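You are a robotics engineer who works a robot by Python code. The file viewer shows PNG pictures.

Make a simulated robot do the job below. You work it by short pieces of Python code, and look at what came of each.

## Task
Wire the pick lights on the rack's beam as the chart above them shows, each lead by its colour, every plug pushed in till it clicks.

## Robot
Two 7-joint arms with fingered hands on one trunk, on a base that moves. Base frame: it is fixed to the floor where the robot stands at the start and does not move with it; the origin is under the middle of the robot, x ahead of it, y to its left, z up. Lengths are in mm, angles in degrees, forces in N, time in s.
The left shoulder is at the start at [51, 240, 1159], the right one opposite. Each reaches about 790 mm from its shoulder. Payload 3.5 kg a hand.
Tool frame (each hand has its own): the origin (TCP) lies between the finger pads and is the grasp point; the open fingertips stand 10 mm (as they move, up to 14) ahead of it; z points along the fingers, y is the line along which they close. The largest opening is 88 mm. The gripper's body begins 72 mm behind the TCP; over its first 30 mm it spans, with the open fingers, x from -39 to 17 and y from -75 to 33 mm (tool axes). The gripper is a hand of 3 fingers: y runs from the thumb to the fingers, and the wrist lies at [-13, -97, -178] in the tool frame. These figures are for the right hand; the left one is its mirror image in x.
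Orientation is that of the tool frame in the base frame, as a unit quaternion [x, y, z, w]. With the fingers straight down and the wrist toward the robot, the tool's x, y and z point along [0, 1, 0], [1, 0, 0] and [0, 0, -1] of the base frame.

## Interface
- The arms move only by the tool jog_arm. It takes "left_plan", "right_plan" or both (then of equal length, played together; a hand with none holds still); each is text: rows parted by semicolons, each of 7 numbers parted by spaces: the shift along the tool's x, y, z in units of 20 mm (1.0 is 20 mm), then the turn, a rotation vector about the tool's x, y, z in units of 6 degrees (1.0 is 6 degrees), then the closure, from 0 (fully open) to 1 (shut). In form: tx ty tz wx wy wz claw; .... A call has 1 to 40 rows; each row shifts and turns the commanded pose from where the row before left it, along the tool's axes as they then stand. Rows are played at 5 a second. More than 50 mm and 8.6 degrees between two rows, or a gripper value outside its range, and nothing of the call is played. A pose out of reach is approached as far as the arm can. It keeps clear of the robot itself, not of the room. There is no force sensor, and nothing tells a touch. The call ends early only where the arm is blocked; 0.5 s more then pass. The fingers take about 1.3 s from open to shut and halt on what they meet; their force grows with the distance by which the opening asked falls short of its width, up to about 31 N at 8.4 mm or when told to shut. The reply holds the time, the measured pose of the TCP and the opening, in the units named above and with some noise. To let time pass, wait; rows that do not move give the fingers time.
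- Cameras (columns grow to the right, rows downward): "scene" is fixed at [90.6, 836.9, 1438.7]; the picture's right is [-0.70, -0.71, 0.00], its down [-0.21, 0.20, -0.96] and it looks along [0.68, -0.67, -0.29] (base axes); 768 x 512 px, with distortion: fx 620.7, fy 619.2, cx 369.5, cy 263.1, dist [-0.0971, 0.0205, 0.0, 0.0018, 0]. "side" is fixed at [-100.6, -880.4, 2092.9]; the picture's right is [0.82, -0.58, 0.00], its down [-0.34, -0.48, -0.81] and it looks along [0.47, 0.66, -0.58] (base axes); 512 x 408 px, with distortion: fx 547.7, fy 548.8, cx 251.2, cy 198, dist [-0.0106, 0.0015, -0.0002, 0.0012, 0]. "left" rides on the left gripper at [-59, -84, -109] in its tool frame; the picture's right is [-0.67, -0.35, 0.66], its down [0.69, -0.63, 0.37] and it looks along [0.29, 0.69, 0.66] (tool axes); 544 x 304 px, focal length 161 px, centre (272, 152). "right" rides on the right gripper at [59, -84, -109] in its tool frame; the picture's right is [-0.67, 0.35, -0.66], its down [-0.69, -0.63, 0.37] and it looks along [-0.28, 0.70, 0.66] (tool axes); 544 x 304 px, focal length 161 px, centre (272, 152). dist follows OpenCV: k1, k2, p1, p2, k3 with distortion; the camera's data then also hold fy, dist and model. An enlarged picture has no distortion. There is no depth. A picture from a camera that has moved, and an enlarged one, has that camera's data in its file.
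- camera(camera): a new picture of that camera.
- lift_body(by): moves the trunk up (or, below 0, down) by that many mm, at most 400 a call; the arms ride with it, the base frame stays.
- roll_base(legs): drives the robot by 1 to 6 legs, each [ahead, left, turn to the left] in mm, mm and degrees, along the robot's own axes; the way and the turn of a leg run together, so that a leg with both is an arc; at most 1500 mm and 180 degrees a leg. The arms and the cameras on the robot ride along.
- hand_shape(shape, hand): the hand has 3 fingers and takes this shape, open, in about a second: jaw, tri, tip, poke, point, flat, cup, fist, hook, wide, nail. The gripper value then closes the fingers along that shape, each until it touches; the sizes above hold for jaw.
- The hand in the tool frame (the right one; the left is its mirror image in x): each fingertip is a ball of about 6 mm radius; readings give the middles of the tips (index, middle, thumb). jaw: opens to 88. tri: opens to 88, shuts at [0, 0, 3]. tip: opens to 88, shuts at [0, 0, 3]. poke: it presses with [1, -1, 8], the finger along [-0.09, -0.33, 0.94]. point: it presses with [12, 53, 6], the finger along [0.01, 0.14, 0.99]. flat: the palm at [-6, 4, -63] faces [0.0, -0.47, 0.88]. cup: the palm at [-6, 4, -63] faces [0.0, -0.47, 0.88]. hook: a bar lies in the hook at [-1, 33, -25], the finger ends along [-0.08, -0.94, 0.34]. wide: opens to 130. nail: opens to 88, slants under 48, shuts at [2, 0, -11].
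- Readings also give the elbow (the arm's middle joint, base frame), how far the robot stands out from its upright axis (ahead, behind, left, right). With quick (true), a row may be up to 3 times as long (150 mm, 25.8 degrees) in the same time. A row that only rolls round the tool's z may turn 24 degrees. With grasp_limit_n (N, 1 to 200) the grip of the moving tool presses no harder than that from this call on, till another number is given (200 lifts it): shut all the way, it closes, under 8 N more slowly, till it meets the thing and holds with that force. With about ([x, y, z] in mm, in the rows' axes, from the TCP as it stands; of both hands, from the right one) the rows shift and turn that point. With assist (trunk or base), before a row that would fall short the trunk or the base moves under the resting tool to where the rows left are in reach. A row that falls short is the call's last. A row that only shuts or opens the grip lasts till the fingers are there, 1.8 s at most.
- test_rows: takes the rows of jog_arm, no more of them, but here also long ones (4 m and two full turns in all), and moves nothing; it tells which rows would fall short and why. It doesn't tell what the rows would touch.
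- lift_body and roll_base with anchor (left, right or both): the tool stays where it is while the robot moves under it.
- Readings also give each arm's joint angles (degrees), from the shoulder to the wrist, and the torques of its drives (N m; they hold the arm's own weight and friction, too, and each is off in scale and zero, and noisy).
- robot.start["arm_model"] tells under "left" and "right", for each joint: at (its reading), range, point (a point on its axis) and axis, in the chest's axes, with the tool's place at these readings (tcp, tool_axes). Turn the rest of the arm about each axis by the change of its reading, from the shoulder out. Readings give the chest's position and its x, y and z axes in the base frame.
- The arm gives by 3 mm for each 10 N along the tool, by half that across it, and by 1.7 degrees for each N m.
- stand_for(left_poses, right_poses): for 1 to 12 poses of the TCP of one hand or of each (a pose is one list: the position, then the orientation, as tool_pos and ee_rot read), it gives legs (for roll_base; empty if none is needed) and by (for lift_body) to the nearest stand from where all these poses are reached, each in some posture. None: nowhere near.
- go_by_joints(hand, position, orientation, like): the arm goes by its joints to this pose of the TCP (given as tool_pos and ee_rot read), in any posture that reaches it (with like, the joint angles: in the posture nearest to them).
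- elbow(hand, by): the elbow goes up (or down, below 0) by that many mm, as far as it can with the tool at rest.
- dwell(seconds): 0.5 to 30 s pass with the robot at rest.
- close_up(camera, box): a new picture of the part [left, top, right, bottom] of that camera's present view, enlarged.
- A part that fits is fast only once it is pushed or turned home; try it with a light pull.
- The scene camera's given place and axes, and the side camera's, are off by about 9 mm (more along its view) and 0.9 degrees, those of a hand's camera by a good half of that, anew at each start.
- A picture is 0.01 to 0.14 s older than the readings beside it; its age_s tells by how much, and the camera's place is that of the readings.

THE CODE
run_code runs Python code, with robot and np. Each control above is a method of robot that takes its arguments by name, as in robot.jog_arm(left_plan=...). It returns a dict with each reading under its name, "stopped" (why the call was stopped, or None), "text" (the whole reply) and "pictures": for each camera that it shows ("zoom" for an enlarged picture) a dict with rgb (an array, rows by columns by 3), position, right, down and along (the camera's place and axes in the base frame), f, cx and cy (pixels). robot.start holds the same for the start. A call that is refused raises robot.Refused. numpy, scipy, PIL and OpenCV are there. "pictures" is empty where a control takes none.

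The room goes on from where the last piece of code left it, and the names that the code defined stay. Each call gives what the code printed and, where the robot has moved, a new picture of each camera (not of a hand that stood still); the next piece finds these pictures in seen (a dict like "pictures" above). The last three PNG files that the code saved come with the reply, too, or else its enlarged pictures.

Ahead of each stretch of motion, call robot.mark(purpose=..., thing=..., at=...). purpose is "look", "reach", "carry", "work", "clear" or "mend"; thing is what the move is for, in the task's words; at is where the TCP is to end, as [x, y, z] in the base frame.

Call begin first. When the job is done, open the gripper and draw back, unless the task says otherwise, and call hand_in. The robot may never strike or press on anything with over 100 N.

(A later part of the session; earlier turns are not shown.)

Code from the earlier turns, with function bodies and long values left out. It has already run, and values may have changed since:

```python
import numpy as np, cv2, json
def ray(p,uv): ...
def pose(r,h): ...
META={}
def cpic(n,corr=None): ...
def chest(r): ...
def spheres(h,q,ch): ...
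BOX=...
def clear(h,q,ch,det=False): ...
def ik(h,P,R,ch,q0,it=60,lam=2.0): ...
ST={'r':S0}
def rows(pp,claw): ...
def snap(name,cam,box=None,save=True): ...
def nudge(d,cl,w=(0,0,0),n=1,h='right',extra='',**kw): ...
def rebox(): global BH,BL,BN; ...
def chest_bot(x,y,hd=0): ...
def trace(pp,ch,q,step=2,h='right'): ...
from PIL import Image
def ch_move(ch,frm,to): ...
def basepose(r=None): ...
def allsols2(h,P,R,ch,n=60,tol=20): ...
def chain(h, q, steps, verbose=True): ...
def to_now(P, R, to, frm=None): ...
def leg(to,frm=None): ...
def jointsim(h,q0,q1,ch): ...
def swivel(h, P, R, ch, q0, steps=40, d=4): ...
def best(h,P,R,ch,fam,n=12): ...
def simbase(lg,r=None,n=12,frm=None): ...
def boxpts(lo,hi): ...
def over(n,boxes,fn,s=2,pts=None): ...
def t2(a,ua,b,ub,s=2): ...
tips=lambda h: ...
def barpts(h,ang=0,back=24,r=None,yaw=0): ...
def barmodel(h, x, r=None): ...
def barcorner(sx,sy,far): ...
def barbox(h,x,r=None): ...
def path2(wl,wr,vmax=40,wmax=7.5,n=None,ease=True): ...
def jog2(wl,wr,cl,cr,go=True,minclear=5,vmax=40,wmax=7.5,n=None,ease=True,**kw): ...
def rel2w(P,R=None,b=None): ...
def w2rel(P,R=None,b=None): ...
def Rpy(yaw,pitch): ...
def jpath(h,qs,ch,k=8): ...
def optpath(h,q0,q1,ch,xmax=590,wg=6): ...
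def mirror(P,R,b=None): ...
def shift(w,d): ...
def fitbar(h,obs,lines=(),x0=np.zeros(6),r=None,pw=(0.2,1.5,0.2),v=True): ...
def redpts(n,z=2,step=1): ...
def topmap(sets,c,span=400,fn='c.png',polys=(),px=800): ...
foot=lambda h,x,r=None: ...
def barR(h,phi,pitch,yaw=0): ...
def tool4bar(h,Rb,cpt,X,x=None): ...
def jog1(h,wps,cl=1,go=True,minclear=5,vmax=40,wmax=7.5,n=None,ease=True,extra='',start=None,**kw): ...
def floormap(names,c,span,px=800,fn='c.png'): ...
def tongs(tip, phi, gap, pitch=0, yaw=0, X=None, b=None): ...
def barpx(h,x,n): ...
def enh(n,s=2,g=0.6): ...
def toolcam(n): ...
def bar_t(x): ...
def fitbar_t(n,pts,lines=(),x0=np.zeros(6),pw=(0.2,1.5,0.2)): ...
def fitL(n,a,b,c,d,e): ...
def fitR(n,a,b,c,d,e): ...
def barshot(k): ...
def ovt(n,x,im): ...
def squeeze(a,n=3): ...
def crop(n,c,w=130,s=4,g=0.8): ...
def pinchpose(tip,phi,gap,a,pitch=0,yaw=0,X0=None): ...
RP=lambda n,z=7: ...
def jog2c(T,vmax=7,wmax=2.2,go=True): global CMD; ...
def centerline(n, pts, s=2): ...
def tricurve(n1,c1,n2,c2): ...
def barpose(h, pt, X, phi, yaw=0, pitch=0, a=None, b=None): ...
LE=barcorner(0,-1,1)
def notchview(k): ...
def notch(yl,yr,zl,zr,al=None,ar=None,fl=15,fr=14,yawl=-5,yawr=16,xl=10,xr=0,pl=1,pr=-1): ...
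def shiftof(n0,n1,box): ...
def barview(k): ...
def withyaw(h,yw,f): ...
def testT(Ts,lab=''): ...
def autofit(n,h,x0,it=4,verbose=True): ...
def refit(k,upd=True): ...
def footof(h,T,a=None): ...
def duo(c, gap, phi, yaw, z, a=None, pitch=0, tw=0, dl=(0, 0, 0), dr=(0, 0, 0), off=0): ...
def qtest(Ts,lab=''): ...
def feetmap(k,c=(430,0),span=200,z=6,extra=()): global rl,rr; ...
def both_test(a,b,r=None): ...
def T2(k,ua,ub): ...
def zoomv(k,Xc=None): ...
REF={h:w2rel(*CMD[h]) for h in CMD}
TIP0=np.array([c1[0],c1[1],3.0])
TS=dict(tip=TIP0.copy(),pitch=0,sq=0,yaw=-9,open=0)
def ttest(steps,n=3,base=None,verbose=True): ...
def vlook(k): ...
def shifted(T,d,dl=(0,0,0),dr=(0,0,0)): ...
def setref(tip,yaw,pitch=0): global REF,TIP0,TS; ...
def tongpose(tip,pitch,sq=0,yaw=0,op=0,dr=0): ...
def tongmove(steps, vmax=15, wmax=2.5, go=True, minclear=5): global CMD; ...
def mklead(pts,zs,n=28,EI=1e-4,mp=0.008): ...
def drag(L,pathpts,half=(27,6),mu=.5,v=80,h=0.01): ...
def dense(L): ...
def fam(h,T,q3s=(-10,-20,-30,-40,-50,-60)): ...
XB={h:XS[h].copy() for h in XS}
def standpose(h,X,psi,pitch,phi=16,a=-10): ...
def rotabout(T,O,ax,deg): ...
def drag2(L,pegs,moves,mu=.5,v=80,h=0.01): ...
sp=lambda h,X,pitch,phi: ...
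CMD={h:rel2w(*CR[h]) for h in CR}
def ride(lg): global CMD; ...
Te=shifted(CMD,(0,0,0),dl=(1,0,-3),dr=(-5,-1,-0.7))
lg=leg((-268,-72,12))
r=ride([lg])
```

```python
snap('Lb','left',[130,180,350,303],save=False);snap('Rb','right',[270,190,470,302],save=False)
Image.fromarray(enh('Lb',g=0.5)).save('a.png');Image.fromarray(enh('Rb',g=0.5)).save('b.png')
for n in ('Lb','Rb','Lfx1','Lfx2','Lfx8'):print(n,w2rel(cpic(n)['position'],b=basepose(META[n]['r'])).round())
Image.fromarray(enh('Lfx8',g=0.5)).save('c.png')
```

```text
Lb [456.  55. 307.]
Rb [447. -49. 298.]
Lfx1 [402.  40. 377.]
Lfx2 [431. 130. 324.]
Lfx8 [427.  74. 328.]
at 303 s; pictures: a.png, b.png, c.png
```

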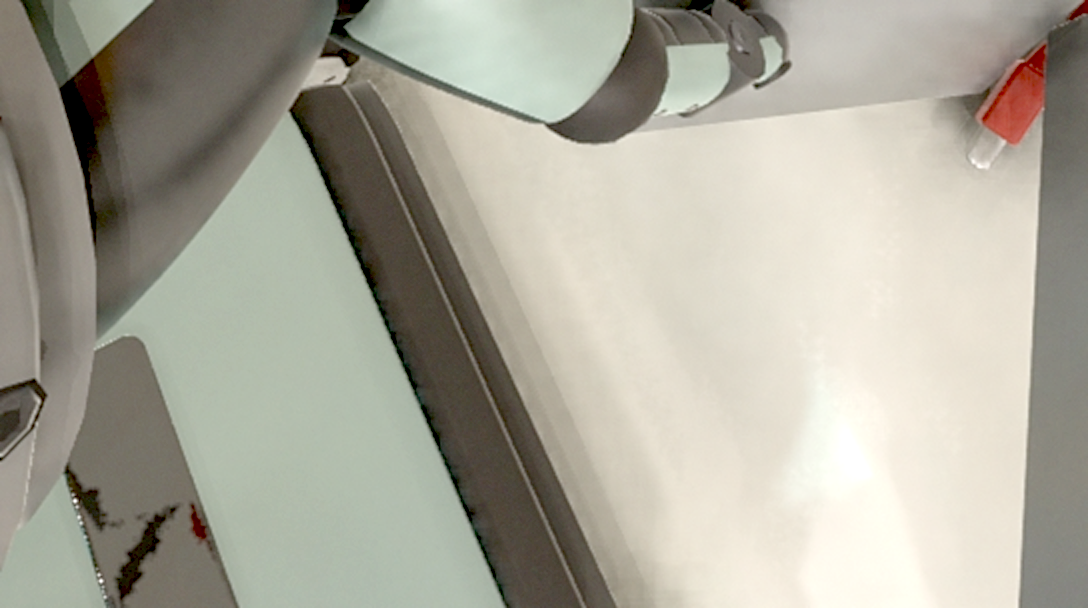

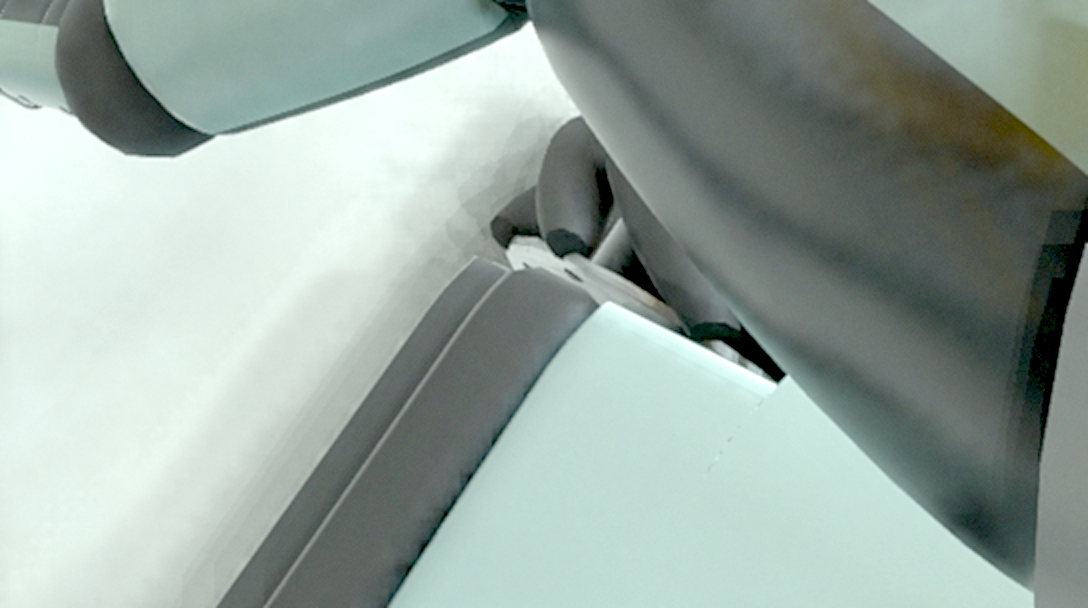

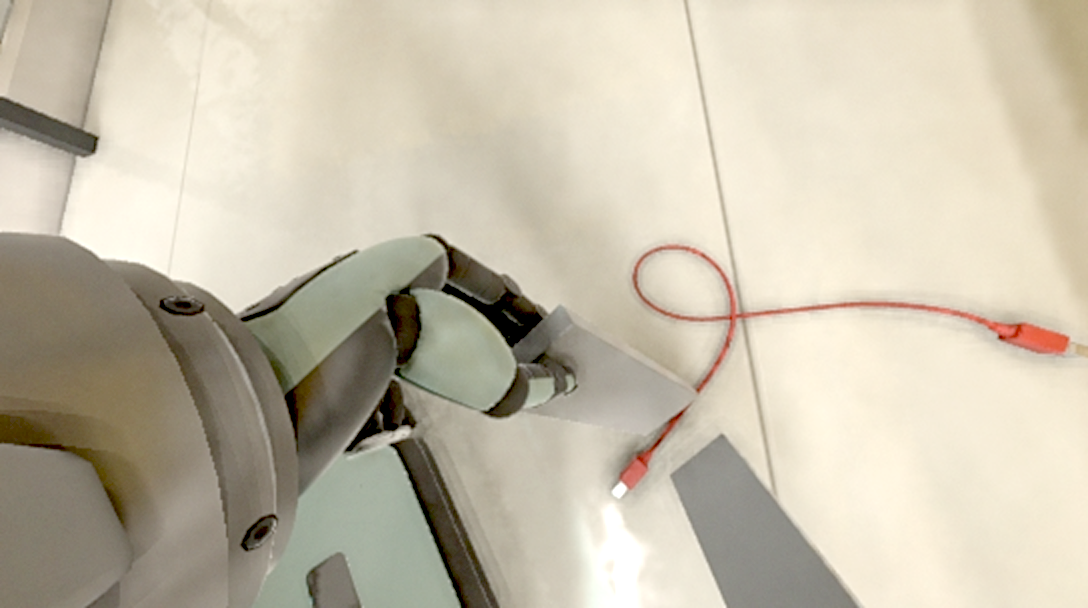

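```python
def rray(n,uv,s=2):
    b=basepose(META[n]['r']);o,d=ray(cpic(n),(np.array(uv)+.5)/s-.5);o2=w2rel(o,b=b);return o2,w2rel(o+d,b=b)-o2
for n,uv in (('Lb',(500,347)),('Lb',(372,84)),('Lfx8',(464,520)),('Rb',(340,447)),('Rb',(472,259))):
    o,d=rray(n,uv);print(n,[(o+d*(x-o[0])/d[0]).round() for x in (225,240,255)])
```

```text
Lb [array([225.,   4.,  36.]), array([240.,   8.,  54.]), array([255.,  11.,  71.])]
Lb [array([225., 116.,  40.]), array([240., 112.,  57.]), array([255., 108.,  75.])]
Lfx8 [array([225.,  35.,  42.]), array([240.,  38.,  63.]), array([255.,  41.,  84.])]
Rb [array([225., -45.,  41.]), array([240., -45.,  59.]), array([255., -45.,  76.])]
Rb [array([ 225., -114.,   41.]), array([ 240., -110.,   58.]), array([ 255., -105.,   76.])]
at 303 s; pictures: none, as the robot has not moved
```

```python
XB['left'][3:]=[-4,-2,-2];XB['right'][3:]=[-4,4,1];XB['right'][0]=0.5
Ta=shifted(CMD,(0,0,6),dl=(0,25,0),dr=(0,-25,0))
def both_stand(z,pl,pr,pitch,phi=12,x=385):
    return {'left':standpose('left',(x,95,z),pl,pitch,phi=phi,a=-4),'right':standpose('right',(x,-100,z-0.5),pr,pitch,phi=phi,a=-4)}
Ts=[Ta,both_stand(8,0,-1,3),both_stand(-6.5,1,1,1)]+[both_stand(-6.5,p,p,pt) for p,pt in ((6,0),(11.5,-0.5))]+[both_stand(22,9,9,4,phi=17,x=392)]
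testT(Ts)
robot.mark(purpose='mend',thing='red lead on the floor: straighten the bars in the grips',at=[float(v) for v in Ts[-1]['left'][0]])
r=jog2c(Ts,vmax=12,wmax=3)
if r:
    XB['left'][4]=6;XB['right'][4]=-6;barview('w2')
```

```text
7 rows; room (335, 4, 'bench', 'L', 7) hand-hand 38 margin 4 qL [ 32.  13. -43.  62. 145.  72. -48.] qR [ 34.  15. -48.  62. 150.  72. -43.]
     OK
18 rows; room (335, 4, 'bench', 'L', 18) hand-hand 38 margin 4 qL [ 32.  13. -43.  62. 146.  72. -48.] qR [ 34.  16. -48.  62. 150.  72. -43.]
t 307.8 stopped None | left [ 96.6 153.4 189.3] open 9.2 q [31.1, 13.5, -42.8, 63.9, 146.1, 72.8, -48.7] elbow [-140.3, 238.7, 567.7] clear (332, 4, 'bench')
t 307.8 stopped None | right [ 154.9 -127.8  187.3] open 9.8 q [31.2, 14.4, -43.9, 64.1, 146.9, 72.4, -46.7] elbow [-26.1, -301.2, 566.1] clear (496, 15, 'post')
   err left [0.6 1.9 0.7] [0.  0.4 0.1] [[-4.8, 10.0, 2.7], [10.1, 10.1, 3.9], [0.2, -12.0, 1.4]] [3.37, 0.81, 1.22, 2.79, -0.2, -0.06, 0.09]
   err right [ 0.4 -1.   1.8] [ 0.2  0.2 -0.4] [[3.9, 10.5, 2.6], [-10.1, 11.4, 4.0], [-0.7, -10.7, 2.2]] [5.33, 0.08, 0.46, 2.47, -0.34, -0.07, 0.03]
at 308 s; pictures: scene, right, left, side, a.png, b.png
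```

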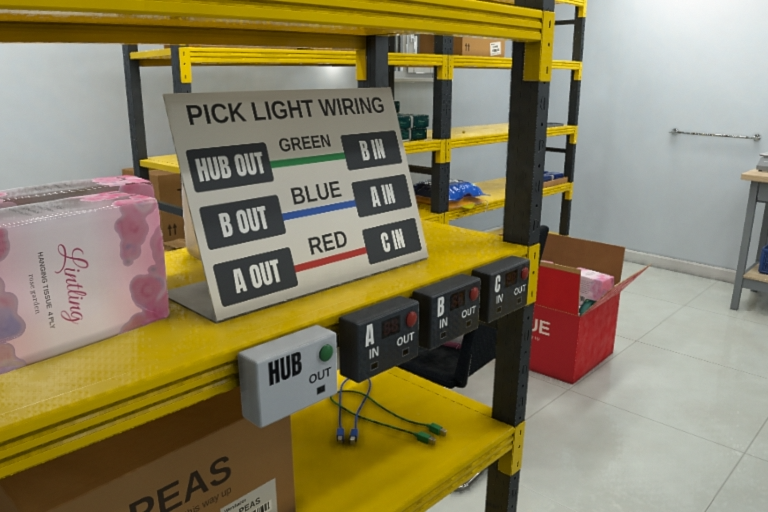

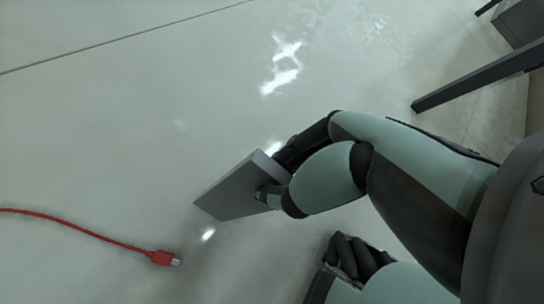

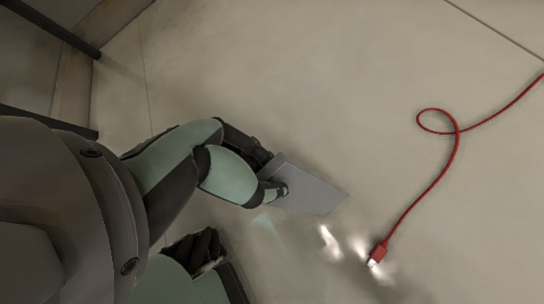

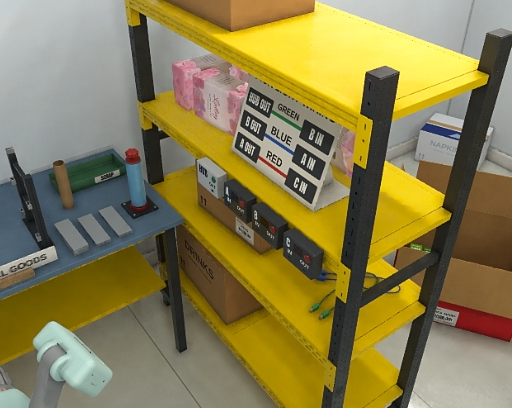

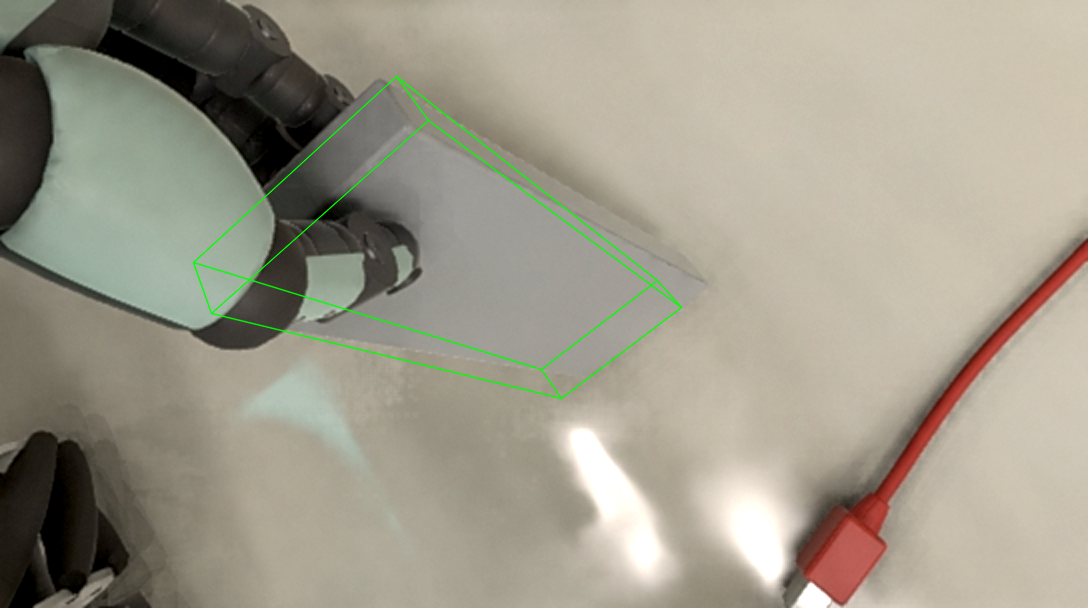

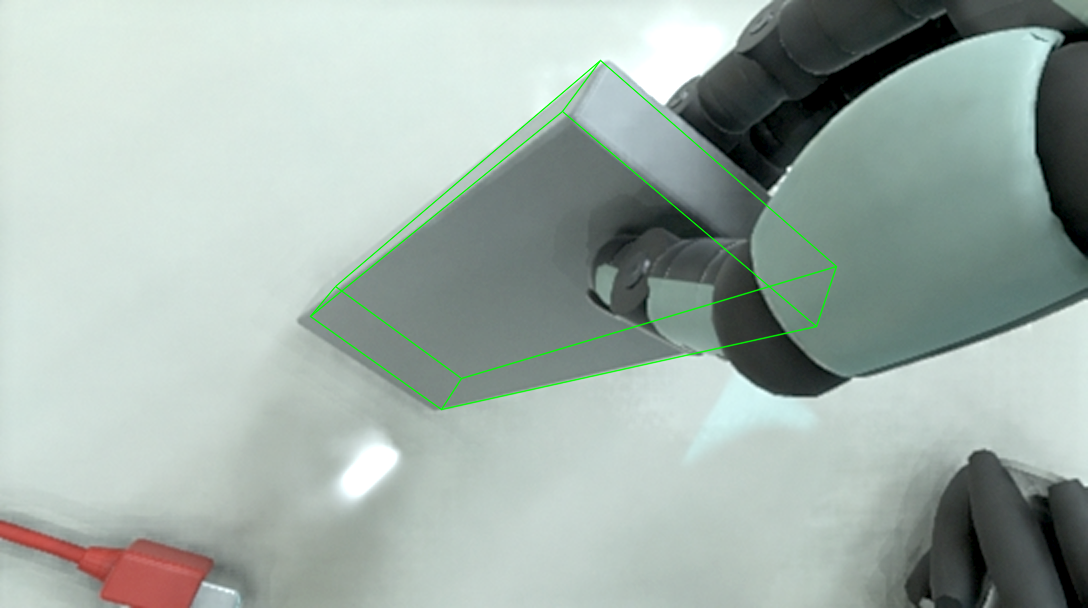

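```python
XB['left']=fitL('Lw2',(381,78),(409,127),(708,285),(584,380),(320,336))
XB['right']=fitR('Rw2',(607,60),(569,116),(296,321),(436,411),(660,360))
lg=leg((142,64,14));print(lg)
robot.mark(purpose='mend',thing='red lead on the floor: go to its far plug',at=[float(v) for v in rel2w((410,130,188),b=np.array([142,64,14]))])
r=ride([lg])
barview('w3');feetmap('w3',(400,0),400,z=6)
```

```text
Lw2 [ 1.7 -0.4  3.8 -4.   1.7 -0.4] res [-0.6  0.7  0.4 -0.8 -0.6  1.   0.6 -1.   0.2]
Rw2 [ 0.3 -0.6  1.  -3.  -5.1 -1.4] res [-0.9  0.6  1.  -0.6  0.8  0.4 -0.7 -0.4 -0.3]
[434.6, 37.7, 2.0]
t 310.7 stopped None | left [498.9 298.2 187.9] open 8.4 q [31.2, 13.4, -42.8, 63.9, 146.1, 72.8, -48.6] elbow [256.6, 376.4, 565.3] clear (138, 15, 'low')
t 310.7 stopped None | right [565.   17.6 186.5] open 9.8 q [31.2, 14.4, -43.9, 64.1, 146.9, 72.4, -46.7] elbow [391.5, -160.5, 569.3] clear (91, 15, 'low')
[138.   64.1  14.1]
[array([-0.2, -1.2, -0.7]), array([-2.1, -5.8,  1. ])]
at 311 s; pictures: scene, right, left, side, a.png, b.png, c.png
```

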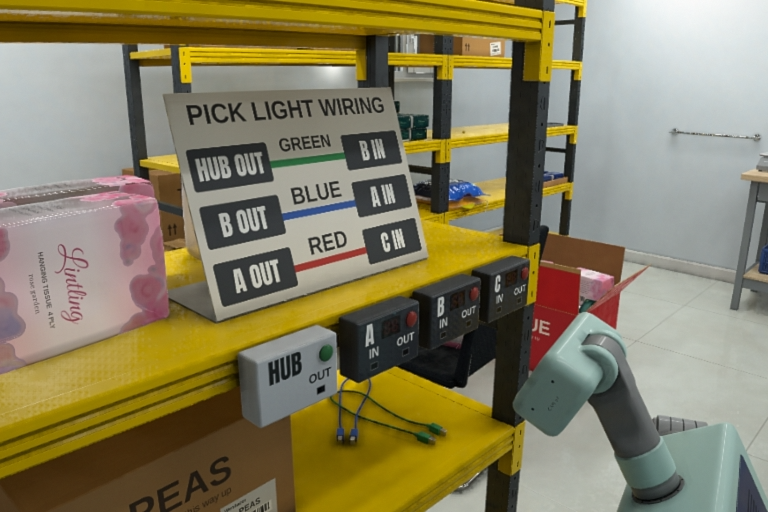

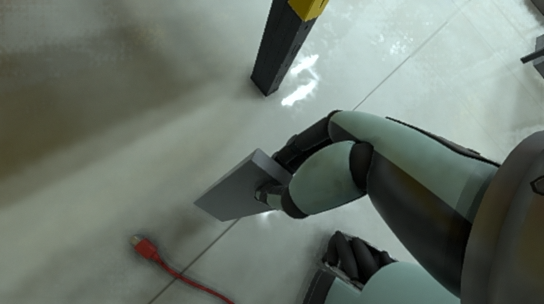

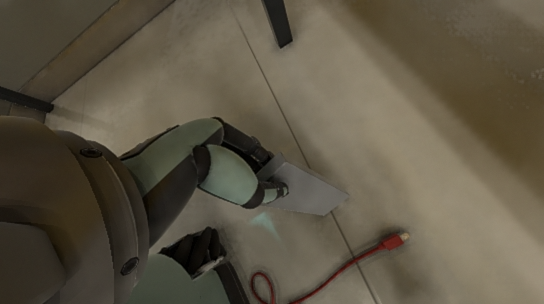

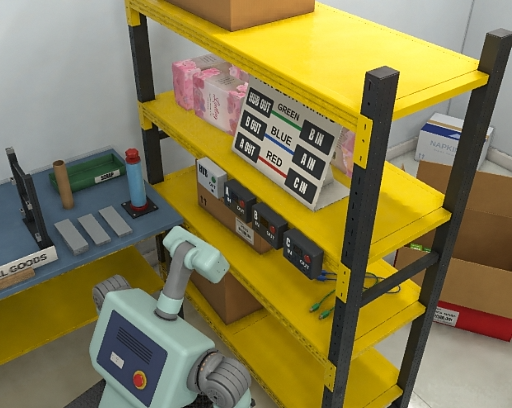

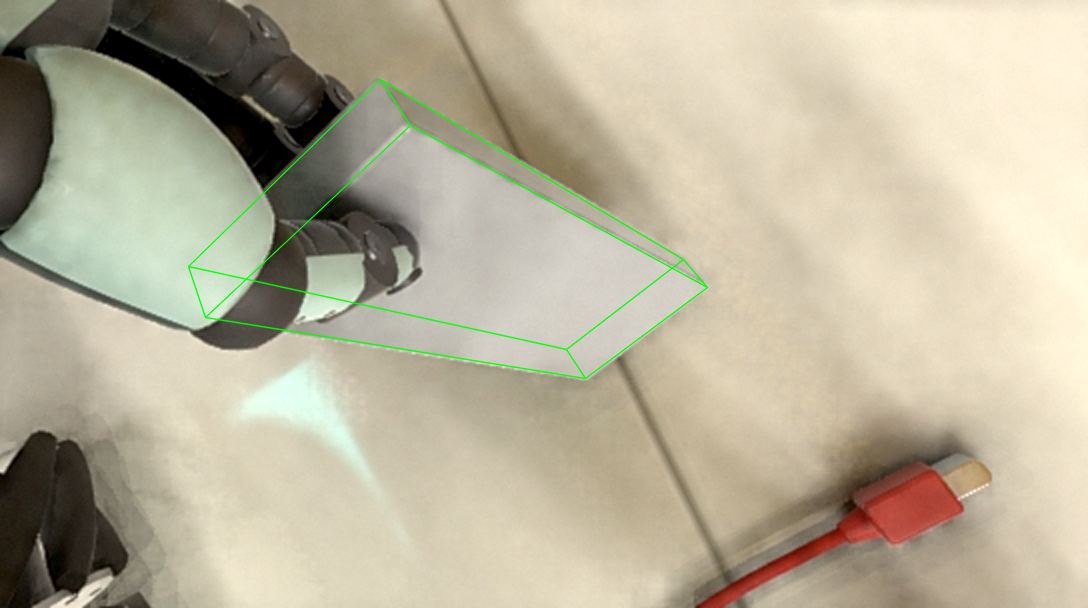

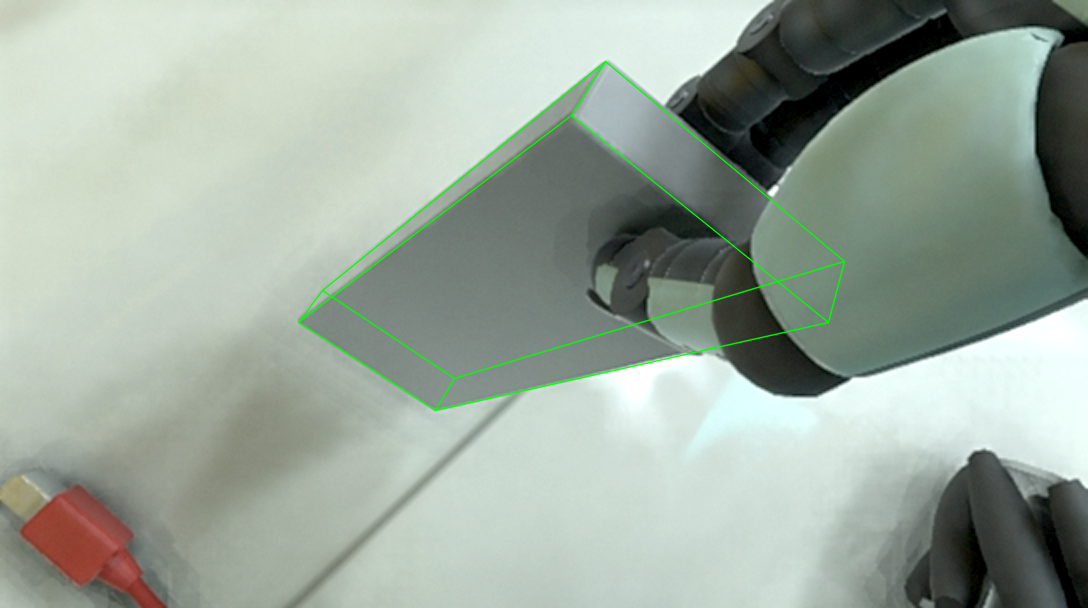

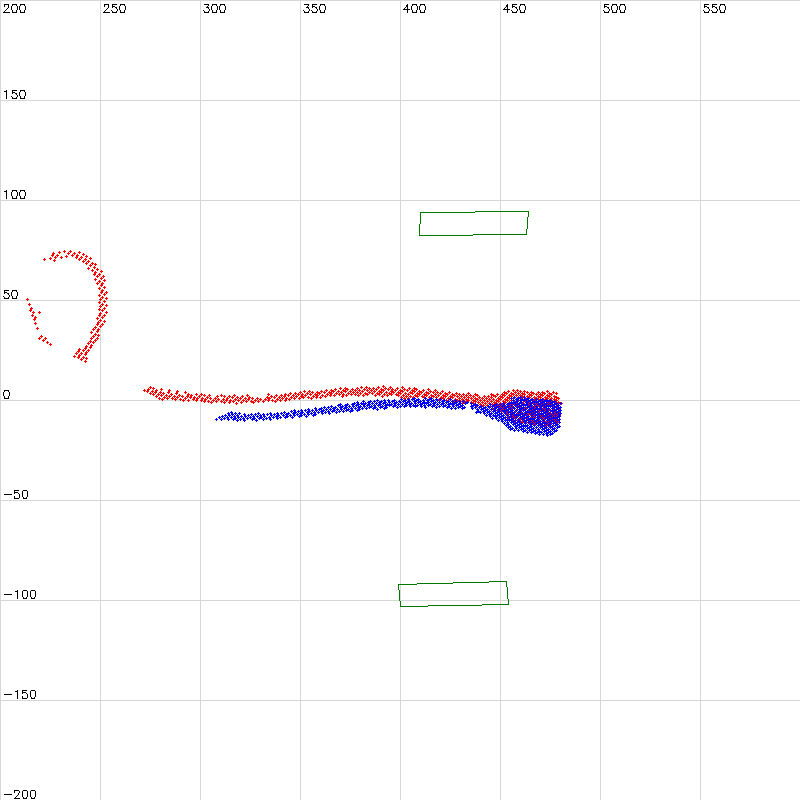

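```python
DZ={'left':-3.0,'right':-1.5}
c4=(424.5,-1.5);yw=-6
def fulltest(Ts,lab=''):
    a=[CMD['left']]+[t['left'] for t in Ts];b=[CMD['right']]+[t['right'] for t in Ts]
    t=robot.test_rows(left_plan=rows(a,1),right_plan=rows(b,1))['text'];print(lab,'OK' if 'fall short' not in t else t[:500].replace('\n',' '))
    r=ST['r'];ch=chest(r);q={h:np.array(r[h+'_joint angles']) for h in ('left','right')}
    for i,T in enumerate(Ts):
        ok=True
        for h in q:
            q[h][3]=max(q[h][3],20);qq,o=ik(h,*T[h],ch,q[h]);ok&=o
            if o:q[h]=qq
        C1,r1=spheres('left',q['left'],ch);C2,r2=spheres('right',q['right'],ch);hh=(np.linalg.norm(C1[:,None]-C2[None],axis=2)-r1[:,None]-r2[None]).min()
        print('  ',i+1,ok,q['left'].round(),q['right'].round(),clear('left',q['left'],ch,True),clear('right',q['right'],ch,True),round(hh))
cap=[duo(c4,60,22,yw,20,pitch=2),duo(c4,18,23,yw,6,tw=2),duo(c4,10,22,yw,5.5,a=-6,tw=2),duo(c4,8,14,yw,4.5,a=-18,tw=2),duo(c4,0,14,yw,4.5,a=-19,tw=-1)]
lift=[duo((x,y),0,14,yy,z,a=-20,pitch=p,tw=-1) for x,y,z,p,yy in ((425,-1,18,2,-6),(442,-2,48,14,-5),(466,-5,110,27,-4),(480,-8,170,32,-3),(488,-10,230,34,-3),(500,-15,300,36,-3),(545,-30,372,36,-5),(620,-50,372,35,-8),(700,-70,362,33,-10),(790,-90,342,30,-12))]
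fulltest(cap+lift)
```

```text
right hand would fall short: row 10 (row 10: the arm would meet the robot's body; short by 36.0 mm and 1.0 degrees; another posture of the arm reaches the last pose; with assist the robot looks for a place from which the rows are in reach) left fingertips at the last pose, as now bent (base frame): [[852.0, 217.0, 475.0], [840.0, 216.0, 467.0], [842.0, 199.0, 484.0]] right fingertips at the last pose, as now bent (base frame): [[851.0, 107.0, 477.0], [840.0, 107.0, 468.0], [840.0, 124.0, 485.0]]
   1 True [ 42.   7. -41.  46. 162.  66. -62.] [ 39.   5. -40.  49. 156.  69. -46.] (83, 15, 'low') (70, 15, 'low') 72
   2 True [ 50.  -1. -32.  27. 162.  56. -65.] [ 46.  -0. -38.  33. 160.  60. -47.] (68, 15, 'low') (60, 15, 'low') 44
   3 True [ 49.  -2. -31.  26. 162.  55. -65.] [ 45.  -0. -37.  34. 161.  59. -47.] (68, 15, 'low') (60, 15, 'low') 42
   4 True [ 47.  -3. -27.  31. 162.  56. -70.] [ 44.  -1. -35.  37. 162.  57. -50.] (67, 15, 'low') (63, 15, 'low') 26
   5 True [ 46.  -3. -26.  32. 162.  56. -68.] [ 43.  -1. -34.  37. 162.  57. -47.] (69, 15, 'low') (65, 15, 'low') 23
   6 True [ 40.  -0. -28.  45. 160.  61. -69.] [ 38.   1. -36.  48. 159.  61. -47.] (81, 15, 'low') (77, 15, 'low') 30
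   7 True [ 27.   3. -32.  64. 146.  58. -59.] [ 29.   4. -41.  62. 142.  61. -35.] (137, 15, 'low') (131, 15, 'low') 27
   8 True [ 16.   4. -34.  79. 130.  55. -49.] [ 20.   7. -45.  76. 123.  64. -27.] (191, 19, 'low') (161, 19, 'low') 24
   9 True [ 10.   5. -36.  92. 124.  60. -52.] [ 16.  11. -46.  90. 118.  70. -33.] (194, 19, 'low') (160, 19, 'low') 23
   10 True [  7.   5. -37. 105. 122.  68. -60.] [ 12.  12. -46. 103. 116.  78. -42.] (206, 19, 'low') (173, 19, 'low') 23
   11 True [  5.   4. -39. 117. 118.  78. -71.] [ 10.  13. -46. 117. 112.  87. -54.] (215, 15, 'shelf') (202, 19, 'low') 23
   12 True [ 13.  -2. -35. 125. 117.  95. -91.] [ 15.   8. -40. 127. 111. 102. -74.] (142, 15, 'shelf') (137, 15, 'shelf') 23
   13 True [ 29.  -6. -25. 113. 125.  96. -98.] [ 26.   5. -29. 120. 118. 104. -78.] (64, 15, 'shelf') (64, 15, 'shelf') 23
   14 True [ 45.  -7. -15.  95. 133.  93. -99.] [ 39.   5. -19. 106. 127. 102. -79.] (24, 15, 'shelf') (27, 15, 'shelf') 23
   15 True [ 67.  -6.  -5.  63. 144.  80. -95.] [ 54.   6. -10.  83. 137.  93. -77.] (2, 12, 'shelf') (9, 12, 'shelf') 24
at 311 s; pictures: scene, side
```

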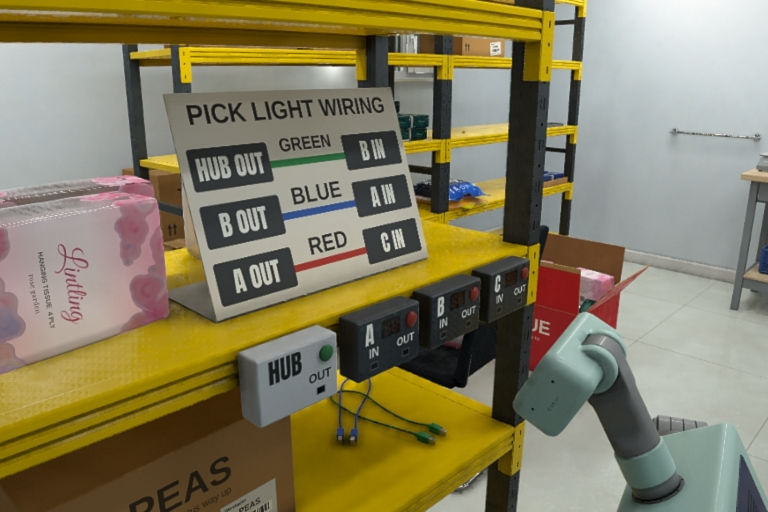

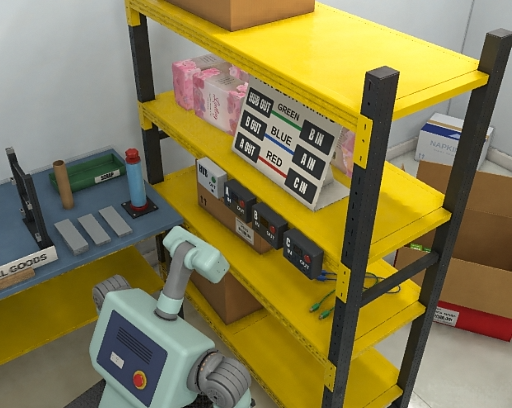

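```python
import inspect
print(LE,BOX)
for T in cap:
    print([ (w2rel(T[h][0]).round(1)) for h in T],[footof(h,T).round(1).tolist() for h in T])
```

```text
[  0.  -6. 163.] {'shelf': ([694, -200, 699], [1150, 900, 753]), 'upper': ([694, -200, 1088], [1150, 900, 1139]), 'lights': ([645, -103, 1048], [694, 476, 1139]), 'post': ([688, -205, 0], [756, -163, 2000]), 'post2': ([1090, -205, 0], [1150, -163, 2000]), 'brace': ([750, -205, 950], [1100, -170, 995]), 'carton': ([775, 326, 749], [1146, 720, 972]), 'bench': ([-600, 614, 690], [650, 1400, 802]), 'top': ([694, -200, 1430], [1150, 900, 1530]), 'chart': ([730, 0, 1139], [900, 480, 1400]), 'film': ([500, 690, 800], [620, 820, 1100]), 'frame': ([60, 725, 800], [200, 950, 1140]), 'sign': ([-200, 610, 800], [200, 680, 880]), 'low': ([694, -200, 250], [1150, 900, 306]), 'drinks': ([730, 390, 305], [1100, 800, 600]), 'benchlow': ([-600, 630, 150], [640, 1400, 320]), 'wall': ([-900, -2000, 0], [-612, 1400, 2500]), 'benchleg': ([590, 645, 0], [645, 700, 700])}
[array([431. ,  98.3, 171.8]), array([408.3, -99.1, 170.6])] [[[401.8, 42.2, 11.6], [400.5, 31.2, 16.0], [454.8, 25.5, 18.0], [456.1, 36.5, 13.5]], [[447.5, -45.3, 15.0], [448.5, -34.2, 19.5], [394.2, -28.5, 17.5], [393.2, -39.6, 13.1]]]
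[array([437. ,  79.2, 156.6]), array([418. , -81.7, 155.5])] [[[399.9, 22.2, -1.7], [398.4, 11.3, 3.0], [452.5, 3.7, 3.0], [454.0, 14.6, -1.7]], [[450.0, -23.4, -0.2], [450.8, -12.4, 4.5], [396.3, -8.5, 4.5], [395.6, -19.6, -0.2]]]
[array([436.2,  72.8, 157.2]), array([418.5, -75.2, 156.1])] [[[398.8, 12.9, 0.1], [397.2, 2.1, 5.0], [451.3, -5.6, 5.0], [452.8, 5.3, 0.1]], [[451.1, -11.5, 2.7], [451.8, -0.6, 7.7], [397.4, 3.1, 7.7], [396.6, -7.8, 2.6]]]
[array([433.2,  51. , 163.8]), array([420.1, -53.1, 162.7])] [[[394.1, -19.4, 11.5], [392.6, -29.9, 17.1], [446.6, -37.7, 17.2], [448.2, -27.2, 11.5]], [[453.8, 21.3, 14.4], [454.4, 31.8, 20.3], [399.9, 35.1, 19.8], [399.3, 24.6, 14.0]]]
[array([430.3,  47.5, 163.7]), array([418. , -48.9, 162.7])] [[[394.7, -27.5, 12.8], [393.7, -38.0, 18.6], [448.1, -42.9, 18.6], [449.0, -32.5, 12.8]], [[455.9, 26.2, 15.8], [457.0, 36.5, 21.8], [402.7, 42.6, 21.3], [401.6, 32.3, 15.3]]]
at 311 s; pictures: none, as the robot has not moved
```

```python
print(CMD['left'][0],basepose(),chest(ST['r']))
def liftposes(steps,T0,tip0,yaw0):
    global CMD,REF,TIP0,TS
    C0=CMD;CMD=T0;setref(tip0,yaw0);TS['dr']=0;CMD=C0
    return [tongpose(np.array(s[:3],float),s[3],0,s[4]) for s in steps]
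stA=[(425,-1.5,18,2,-6),(442,-3,48,14,-6),(466,-6,110,24,-6),(482,-8,170,25,-6),(488,-10,230,24,-6),(495,-12,300,24,-6),(530,-20,365,28,-8),(620,-45,372,38,-11),(700,-68,365,46,-14),(790,-90,350,48,-14)]
lf=liftposes(stA,cap[-1],(424.5,-1.5,4),-6)
fulltest(cap+lf,'A')
```

```text
[499.1 299.4 188.6] [138.   64.1  14.1] (array([261.4,  94.1, 886.3]), array([[ 0.8, -0.2,  0.5],
       [ 0.2,  1. ,  0.1],
       [-0.5,  0. ,  0.9]]))
A OK
   1 True [ 42.   7. -41.  46. 162.  66. -62.] [ 39.   5. -40.  49. 156.  69. -46.] (83, 15, 'low') (70, 15, 'low') 72
   2 True [ 50.  -1. -32.  27. 162.  56. -65.] [ 46.  -0. -38.  33. 160.  60. -47.] (68, 15, 'low') (60, 15, 'low') 44
   3 True [ 49.  -2. -31.  26. 162.  55. -65.] [ 45.  -0. -37.  34. 161.  59. -47.] (68, 15, 'low') (60, 15, 'low') 42
   4 True [ 47.  -3. -27.  31. 162.  56. -70.] [ 44.  -1. -35.  37. 162.  57. -50.] (67, 15, 'low') (63, 15, 'low') 26
   5 True [ 46.  -3. -26.  32. 162.  56. -68.] [ 43.  -1. -34.  37. 162.  57. -47.] (69, 15, 'low') (65, 15, 'low') 23
   6 True [ 40.  -0. -29.  45. 159.  62. -68.] [ 39.   1. -36.  47. 158.  62. -46.] (81, 15, 'low') (78, 15, 'low') 23
   7 True [ 28.   3. -32.  64. 146.  59. -59.] [ 29.   4. -42.  62. 141.  63. -34.] (135, 15, 'low') (132, 15, 'low') 23
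   8 True [ 18.   6. -35.  81. 136.  60. -56.] [ 22.   7. -45.  77. 127.  70. -31.] (178, 19, 'low') (155, 19, 'low') 23
   9 True [ 17.   8. -36.  95. 135.  73. -65.] [ 20.  10. -45.  93. 126.  81. -42.] (169, 19, 'low') (146, 19, 'low') 23
   10 True [ 17.   9. -36. 108. 132.  89. -76.] [ 19.  11. -44. 107. 124.  96. -55.] (183, 19, 'low') (161, 19, 'low') 23
   11 True [ 20.   9. -36. 120. 126. 107. -88.] [ 21.  11. -43. 120. 117. 113. -70.] (154, 15, 'shelf') (152, 15, 'shelf') 23
   12 True [ 26.   8. -35. 127. 121. 118. -98.] [ 24.   9. -42. 127. 107. 125. -81.] (115, 15, 'shelf') (114, 15, 'shelf') 23
   13 True [ 31.   8. -32. 115. 132.  96. -87.] [ 30.  12. -39. 118. 113. 111. -66.] (78, 15, 'shelf') (82, 15, 'shelf') 23
   14 True [ 38.   7. -28. 100. 141.  73. -78.] [ 36.  13. -37. 104. 116.  97. -51.] (66, 15, 'shelf') (73, 15, 'shelf') 23
   15 True [ 52.   4. -23.  76. 146.  59. -71.] [ 47.  15. -32.  87. 127.  83. -42.] (77, 15, 'shelf') (82, 15, 'shelf') 23
at 311 s; pictures: scene, side
```

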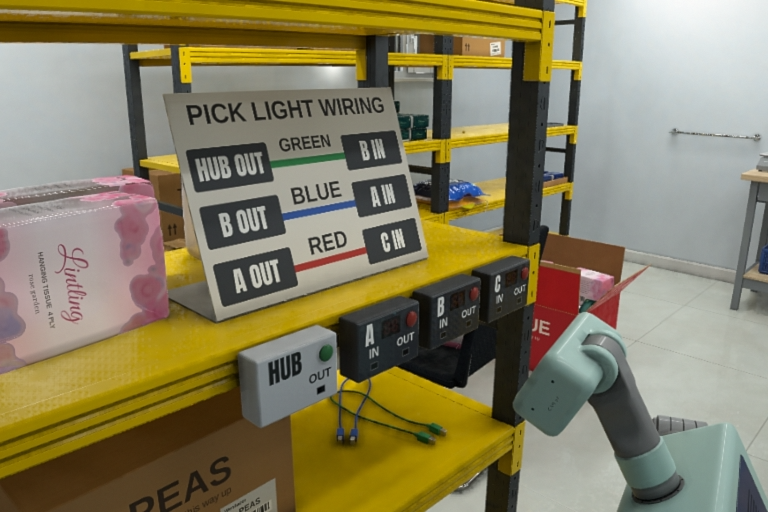

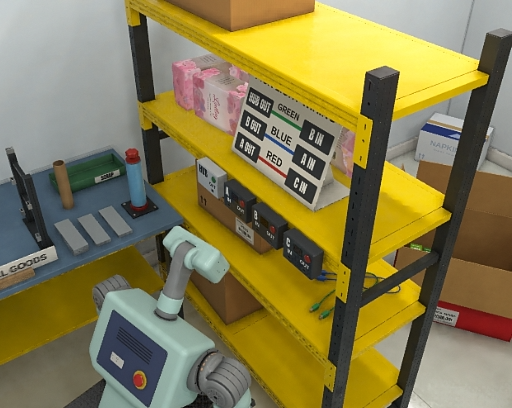

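```python
robot.mark(purpose='mend',thing='red lead on the floor: straddle its relief with the two bars',at=[float(v) for v in cap[1]['left'][0]])
r=jog2c(cap[:2],vmax=14,wmax=2.5)
```

```text
9 rows; room (60, 15, 'low', 'R', 9) hand-hand 44 margin 2 qL [ 50.  -1. -32.  27. 162.  56. -65.] qR [ 46.  -0. -38.  33. 160.  60. -47.]
t 313.5 stopped None | left [541.3 245.  157.7] open 8.2 q [47.9, -1.1, -30.4, 29.7, 159.7, 57.8, -66.9] elbow [357.0, 307.4, 586.9] clear (70, 15, 'low')
t 313.5 stopped None | right [562.7  81.1 157.1] open 8.6 q [42.3, 0.5, -34.9, 37.9, 156.2, 62.5, -48.9] elbow [418.9, -71.6, 575.5] clear (64, 15, 'low')
   err left [-1.8 -2.   1.1] [-0.   0.5  0.3] [[-4.4, 8.9, 3.2], [8.9, 9.4, 2.8], [-1.2, -11.7, 1.6]] [6.04, -0.5, 0.71, 2.2, -0.07, -0.02, 0.11]
   err right [-1.9 -5.3  1.6] [ 0.2  0.2 -0.3] [[3.9, 10.5, 2.6], [-10.3, 9.2, 3.1], [-0.2, -10.8, 1.9]] [8.0, -1.18, 0.07, 2.03, -0.14, -0.01, 0.0]
at 314 s; pictures: scene, right, left, side
```

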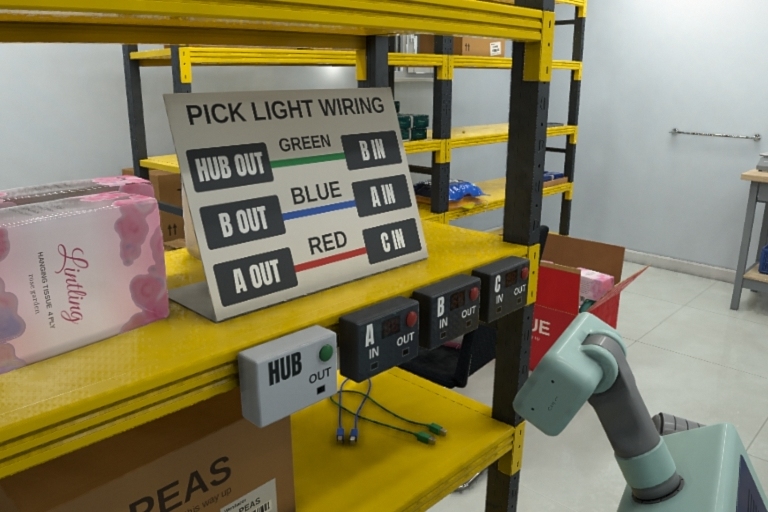

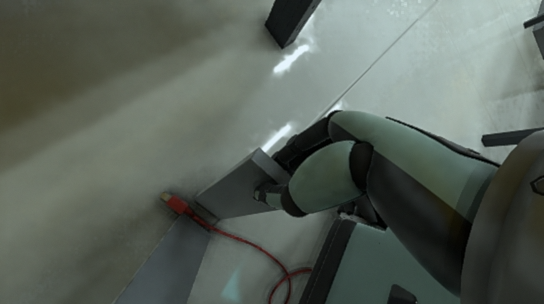

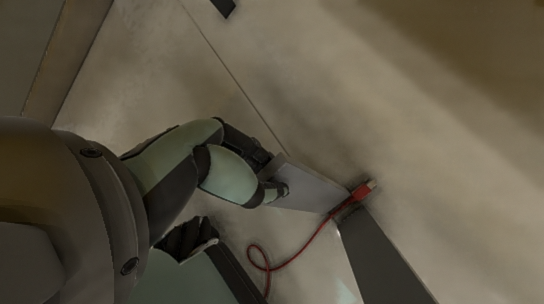

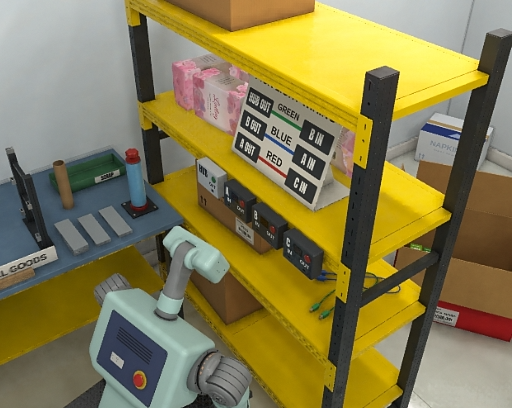

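```python
zoomv('c1',rel2w((440,-3,6)))
for h in ('left','right'):print(h,np.array([w2rel(x) for x in foot(h,XB[h])]).round(1).tolist())
print(Image.open('a.png').size)
```

```text
left [[449.4, 1.7, 3.9], [451.0, 12.7, -0.8], [397.0, 20.7, -0.5], [395.4, 9.8, 4.2]]
right [[395.3, -13.6, 6.1], [394.6, -24.6, 1.4], [449.1, -28.2, 1.7], [449.8, -17.2, 6.5]]
(1088, 608)
at 314 s; pictures: a.png, b.png
```

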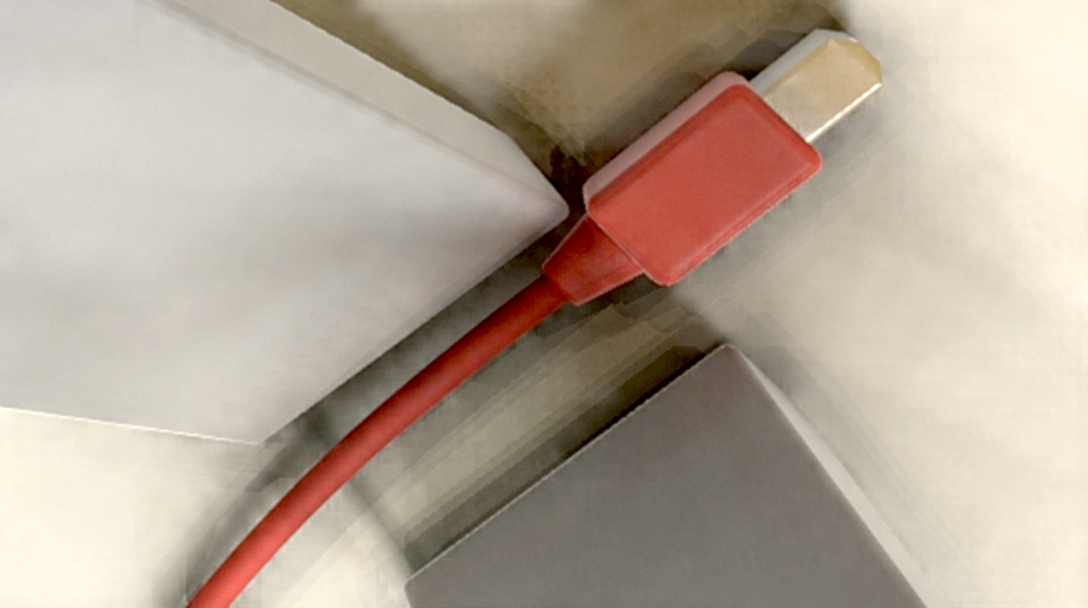

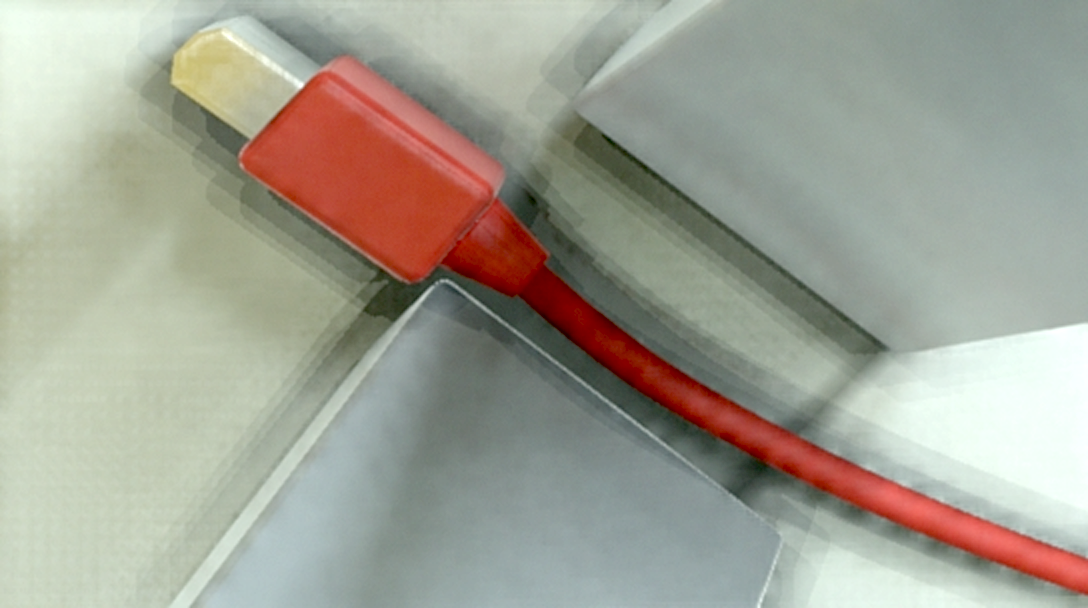

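```python
for n,a,b in [('Lfront',(570,211),(444,281)),('Lrear',(262,443),(783,538)),('Rfront',(731,345),(575,103)),('Rrear',(407,582),(890,351)),('p rear-left',(590,207),(412,283)),('p rear-right',(668,287),(493,195)),('p front-left',(742,83),(239,160)),('p front-right',(822,160),(325,73))]:
    print(n,T2('c1z',a,b))
```

```text
Lfront (array([451.8,   1.6,  -0.3]), ([0.1, 0.1],))
Lrear (array([396.9,   9.7,   0.4]), ([0.2, 0.2],))
Rfront (array([451.5, -23.5,  -1.8]), ([0.1, 0.1],))
Rrear (array([397.4, -15.9,   0.2]), ([0.7, 0.7],))
p rear-left (array([455. ,   1.3,   8.2]), ([0.2, 0.2],))
p rear-right (array([453.4, -11.6,   8.8]), ([0.1, 0.1],))
p front-left (array([480. ,  -1.5,   7. ]), ([0.1, 0.1],))
p front-right (array([478.4, -14.2,   6.7]), ([0.0, 0.0],))
at 314 s; pictures: none, as the robot has not moved
```

```python
for i in range(3):
    r=robot.camera(camera='left')
    print([(w2rel(pose(r,h)[0])-w2rel(CMD[h][0])).round(1) for h in ('left','right')])
barview('c1')
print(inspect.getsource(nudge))
```

```text
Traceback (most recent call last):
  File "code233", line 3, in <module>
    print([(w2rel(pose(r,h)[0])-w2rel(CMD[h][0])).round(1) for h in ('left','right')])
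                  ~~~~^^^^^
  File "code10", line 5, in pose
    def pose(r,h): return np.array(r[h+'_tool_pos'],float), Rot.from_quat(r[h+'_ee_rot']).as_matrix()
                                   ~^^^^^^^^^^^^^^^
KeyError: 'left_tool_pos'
at 314 s; pictures: none, as the robot has not moved
```

```python
print(r.keys())
barview('c1')
```

```text
dict_keys(['stopped', 'text', 'taken', 'pictures'])
at 314 s; pictures: a.png, b.png
```

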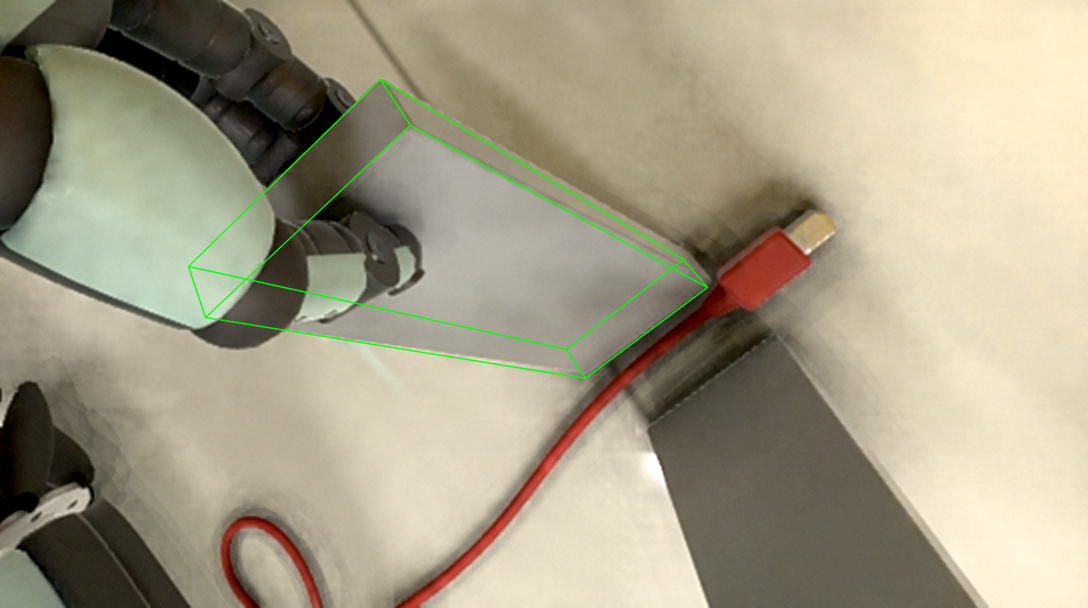

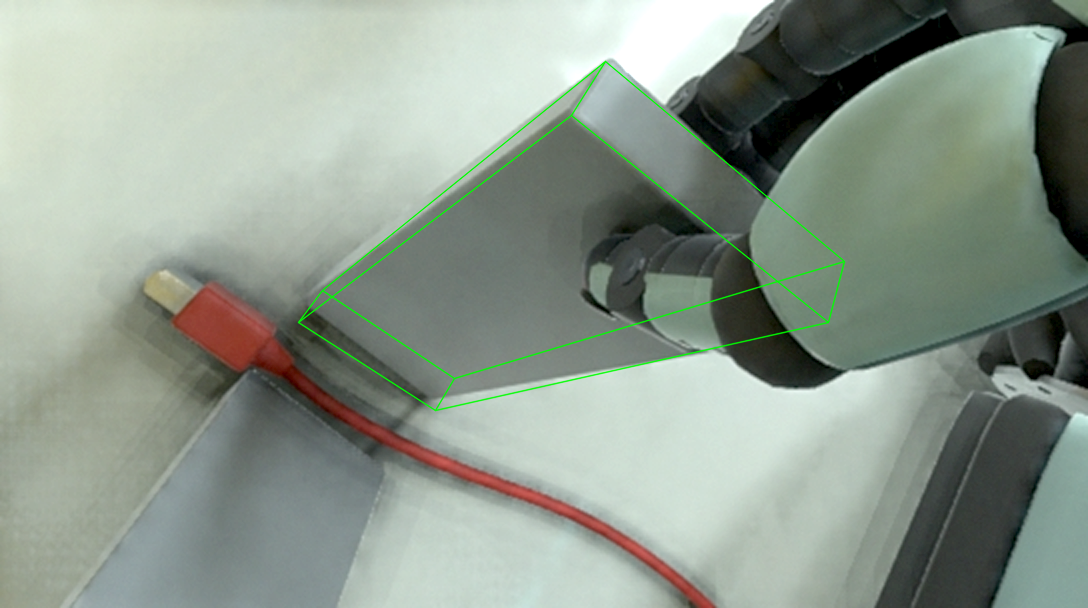

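```python
for T,a in ((cap[2],-6),(cap[3],-20),(cap[4],-20)):
    print([footof(h,T,a).round(1).tolist() for h in T])
print(c4,yw)
```

```text
[[[399.8, 18.3, -2.0], [398.2, 7.3, 2.5], [452.3, -0.3, 2.5], [453.8, 10.7, -2.0]], [[450.7, -19.4, -0.5], [451.4, -8.3, 4.0], [397.0, -4.5, 4.0], [396.2, -15.6, -0.5]]]
[[[400.5, 23.4, -2.5], [398.9, 11.8, 0.0], [452.9, 4.2, 0.0], [454.6, 15.8, -2.5]], [[450.2, -24.5, -1.0], [451.1, -12.8, 1.5], [396.6, -9.0, 1.5], [395.8, -20.7, -1.0]]]
[[[398.8, 15.3, -2.0], [397.8, 3.7, 0.7], [452.2, -1.1, 0.7], [453.2, 10.6, -2.0]], [[450.0, -19.1, -0.5], [451.4, -7.5, 2.2], [397.2, -0.8, 2.2], [395.8, -12.4, -0.5]]]
(424.5, -1.5) -6
at 314 s; pictures: none, as the robot has not moved
```

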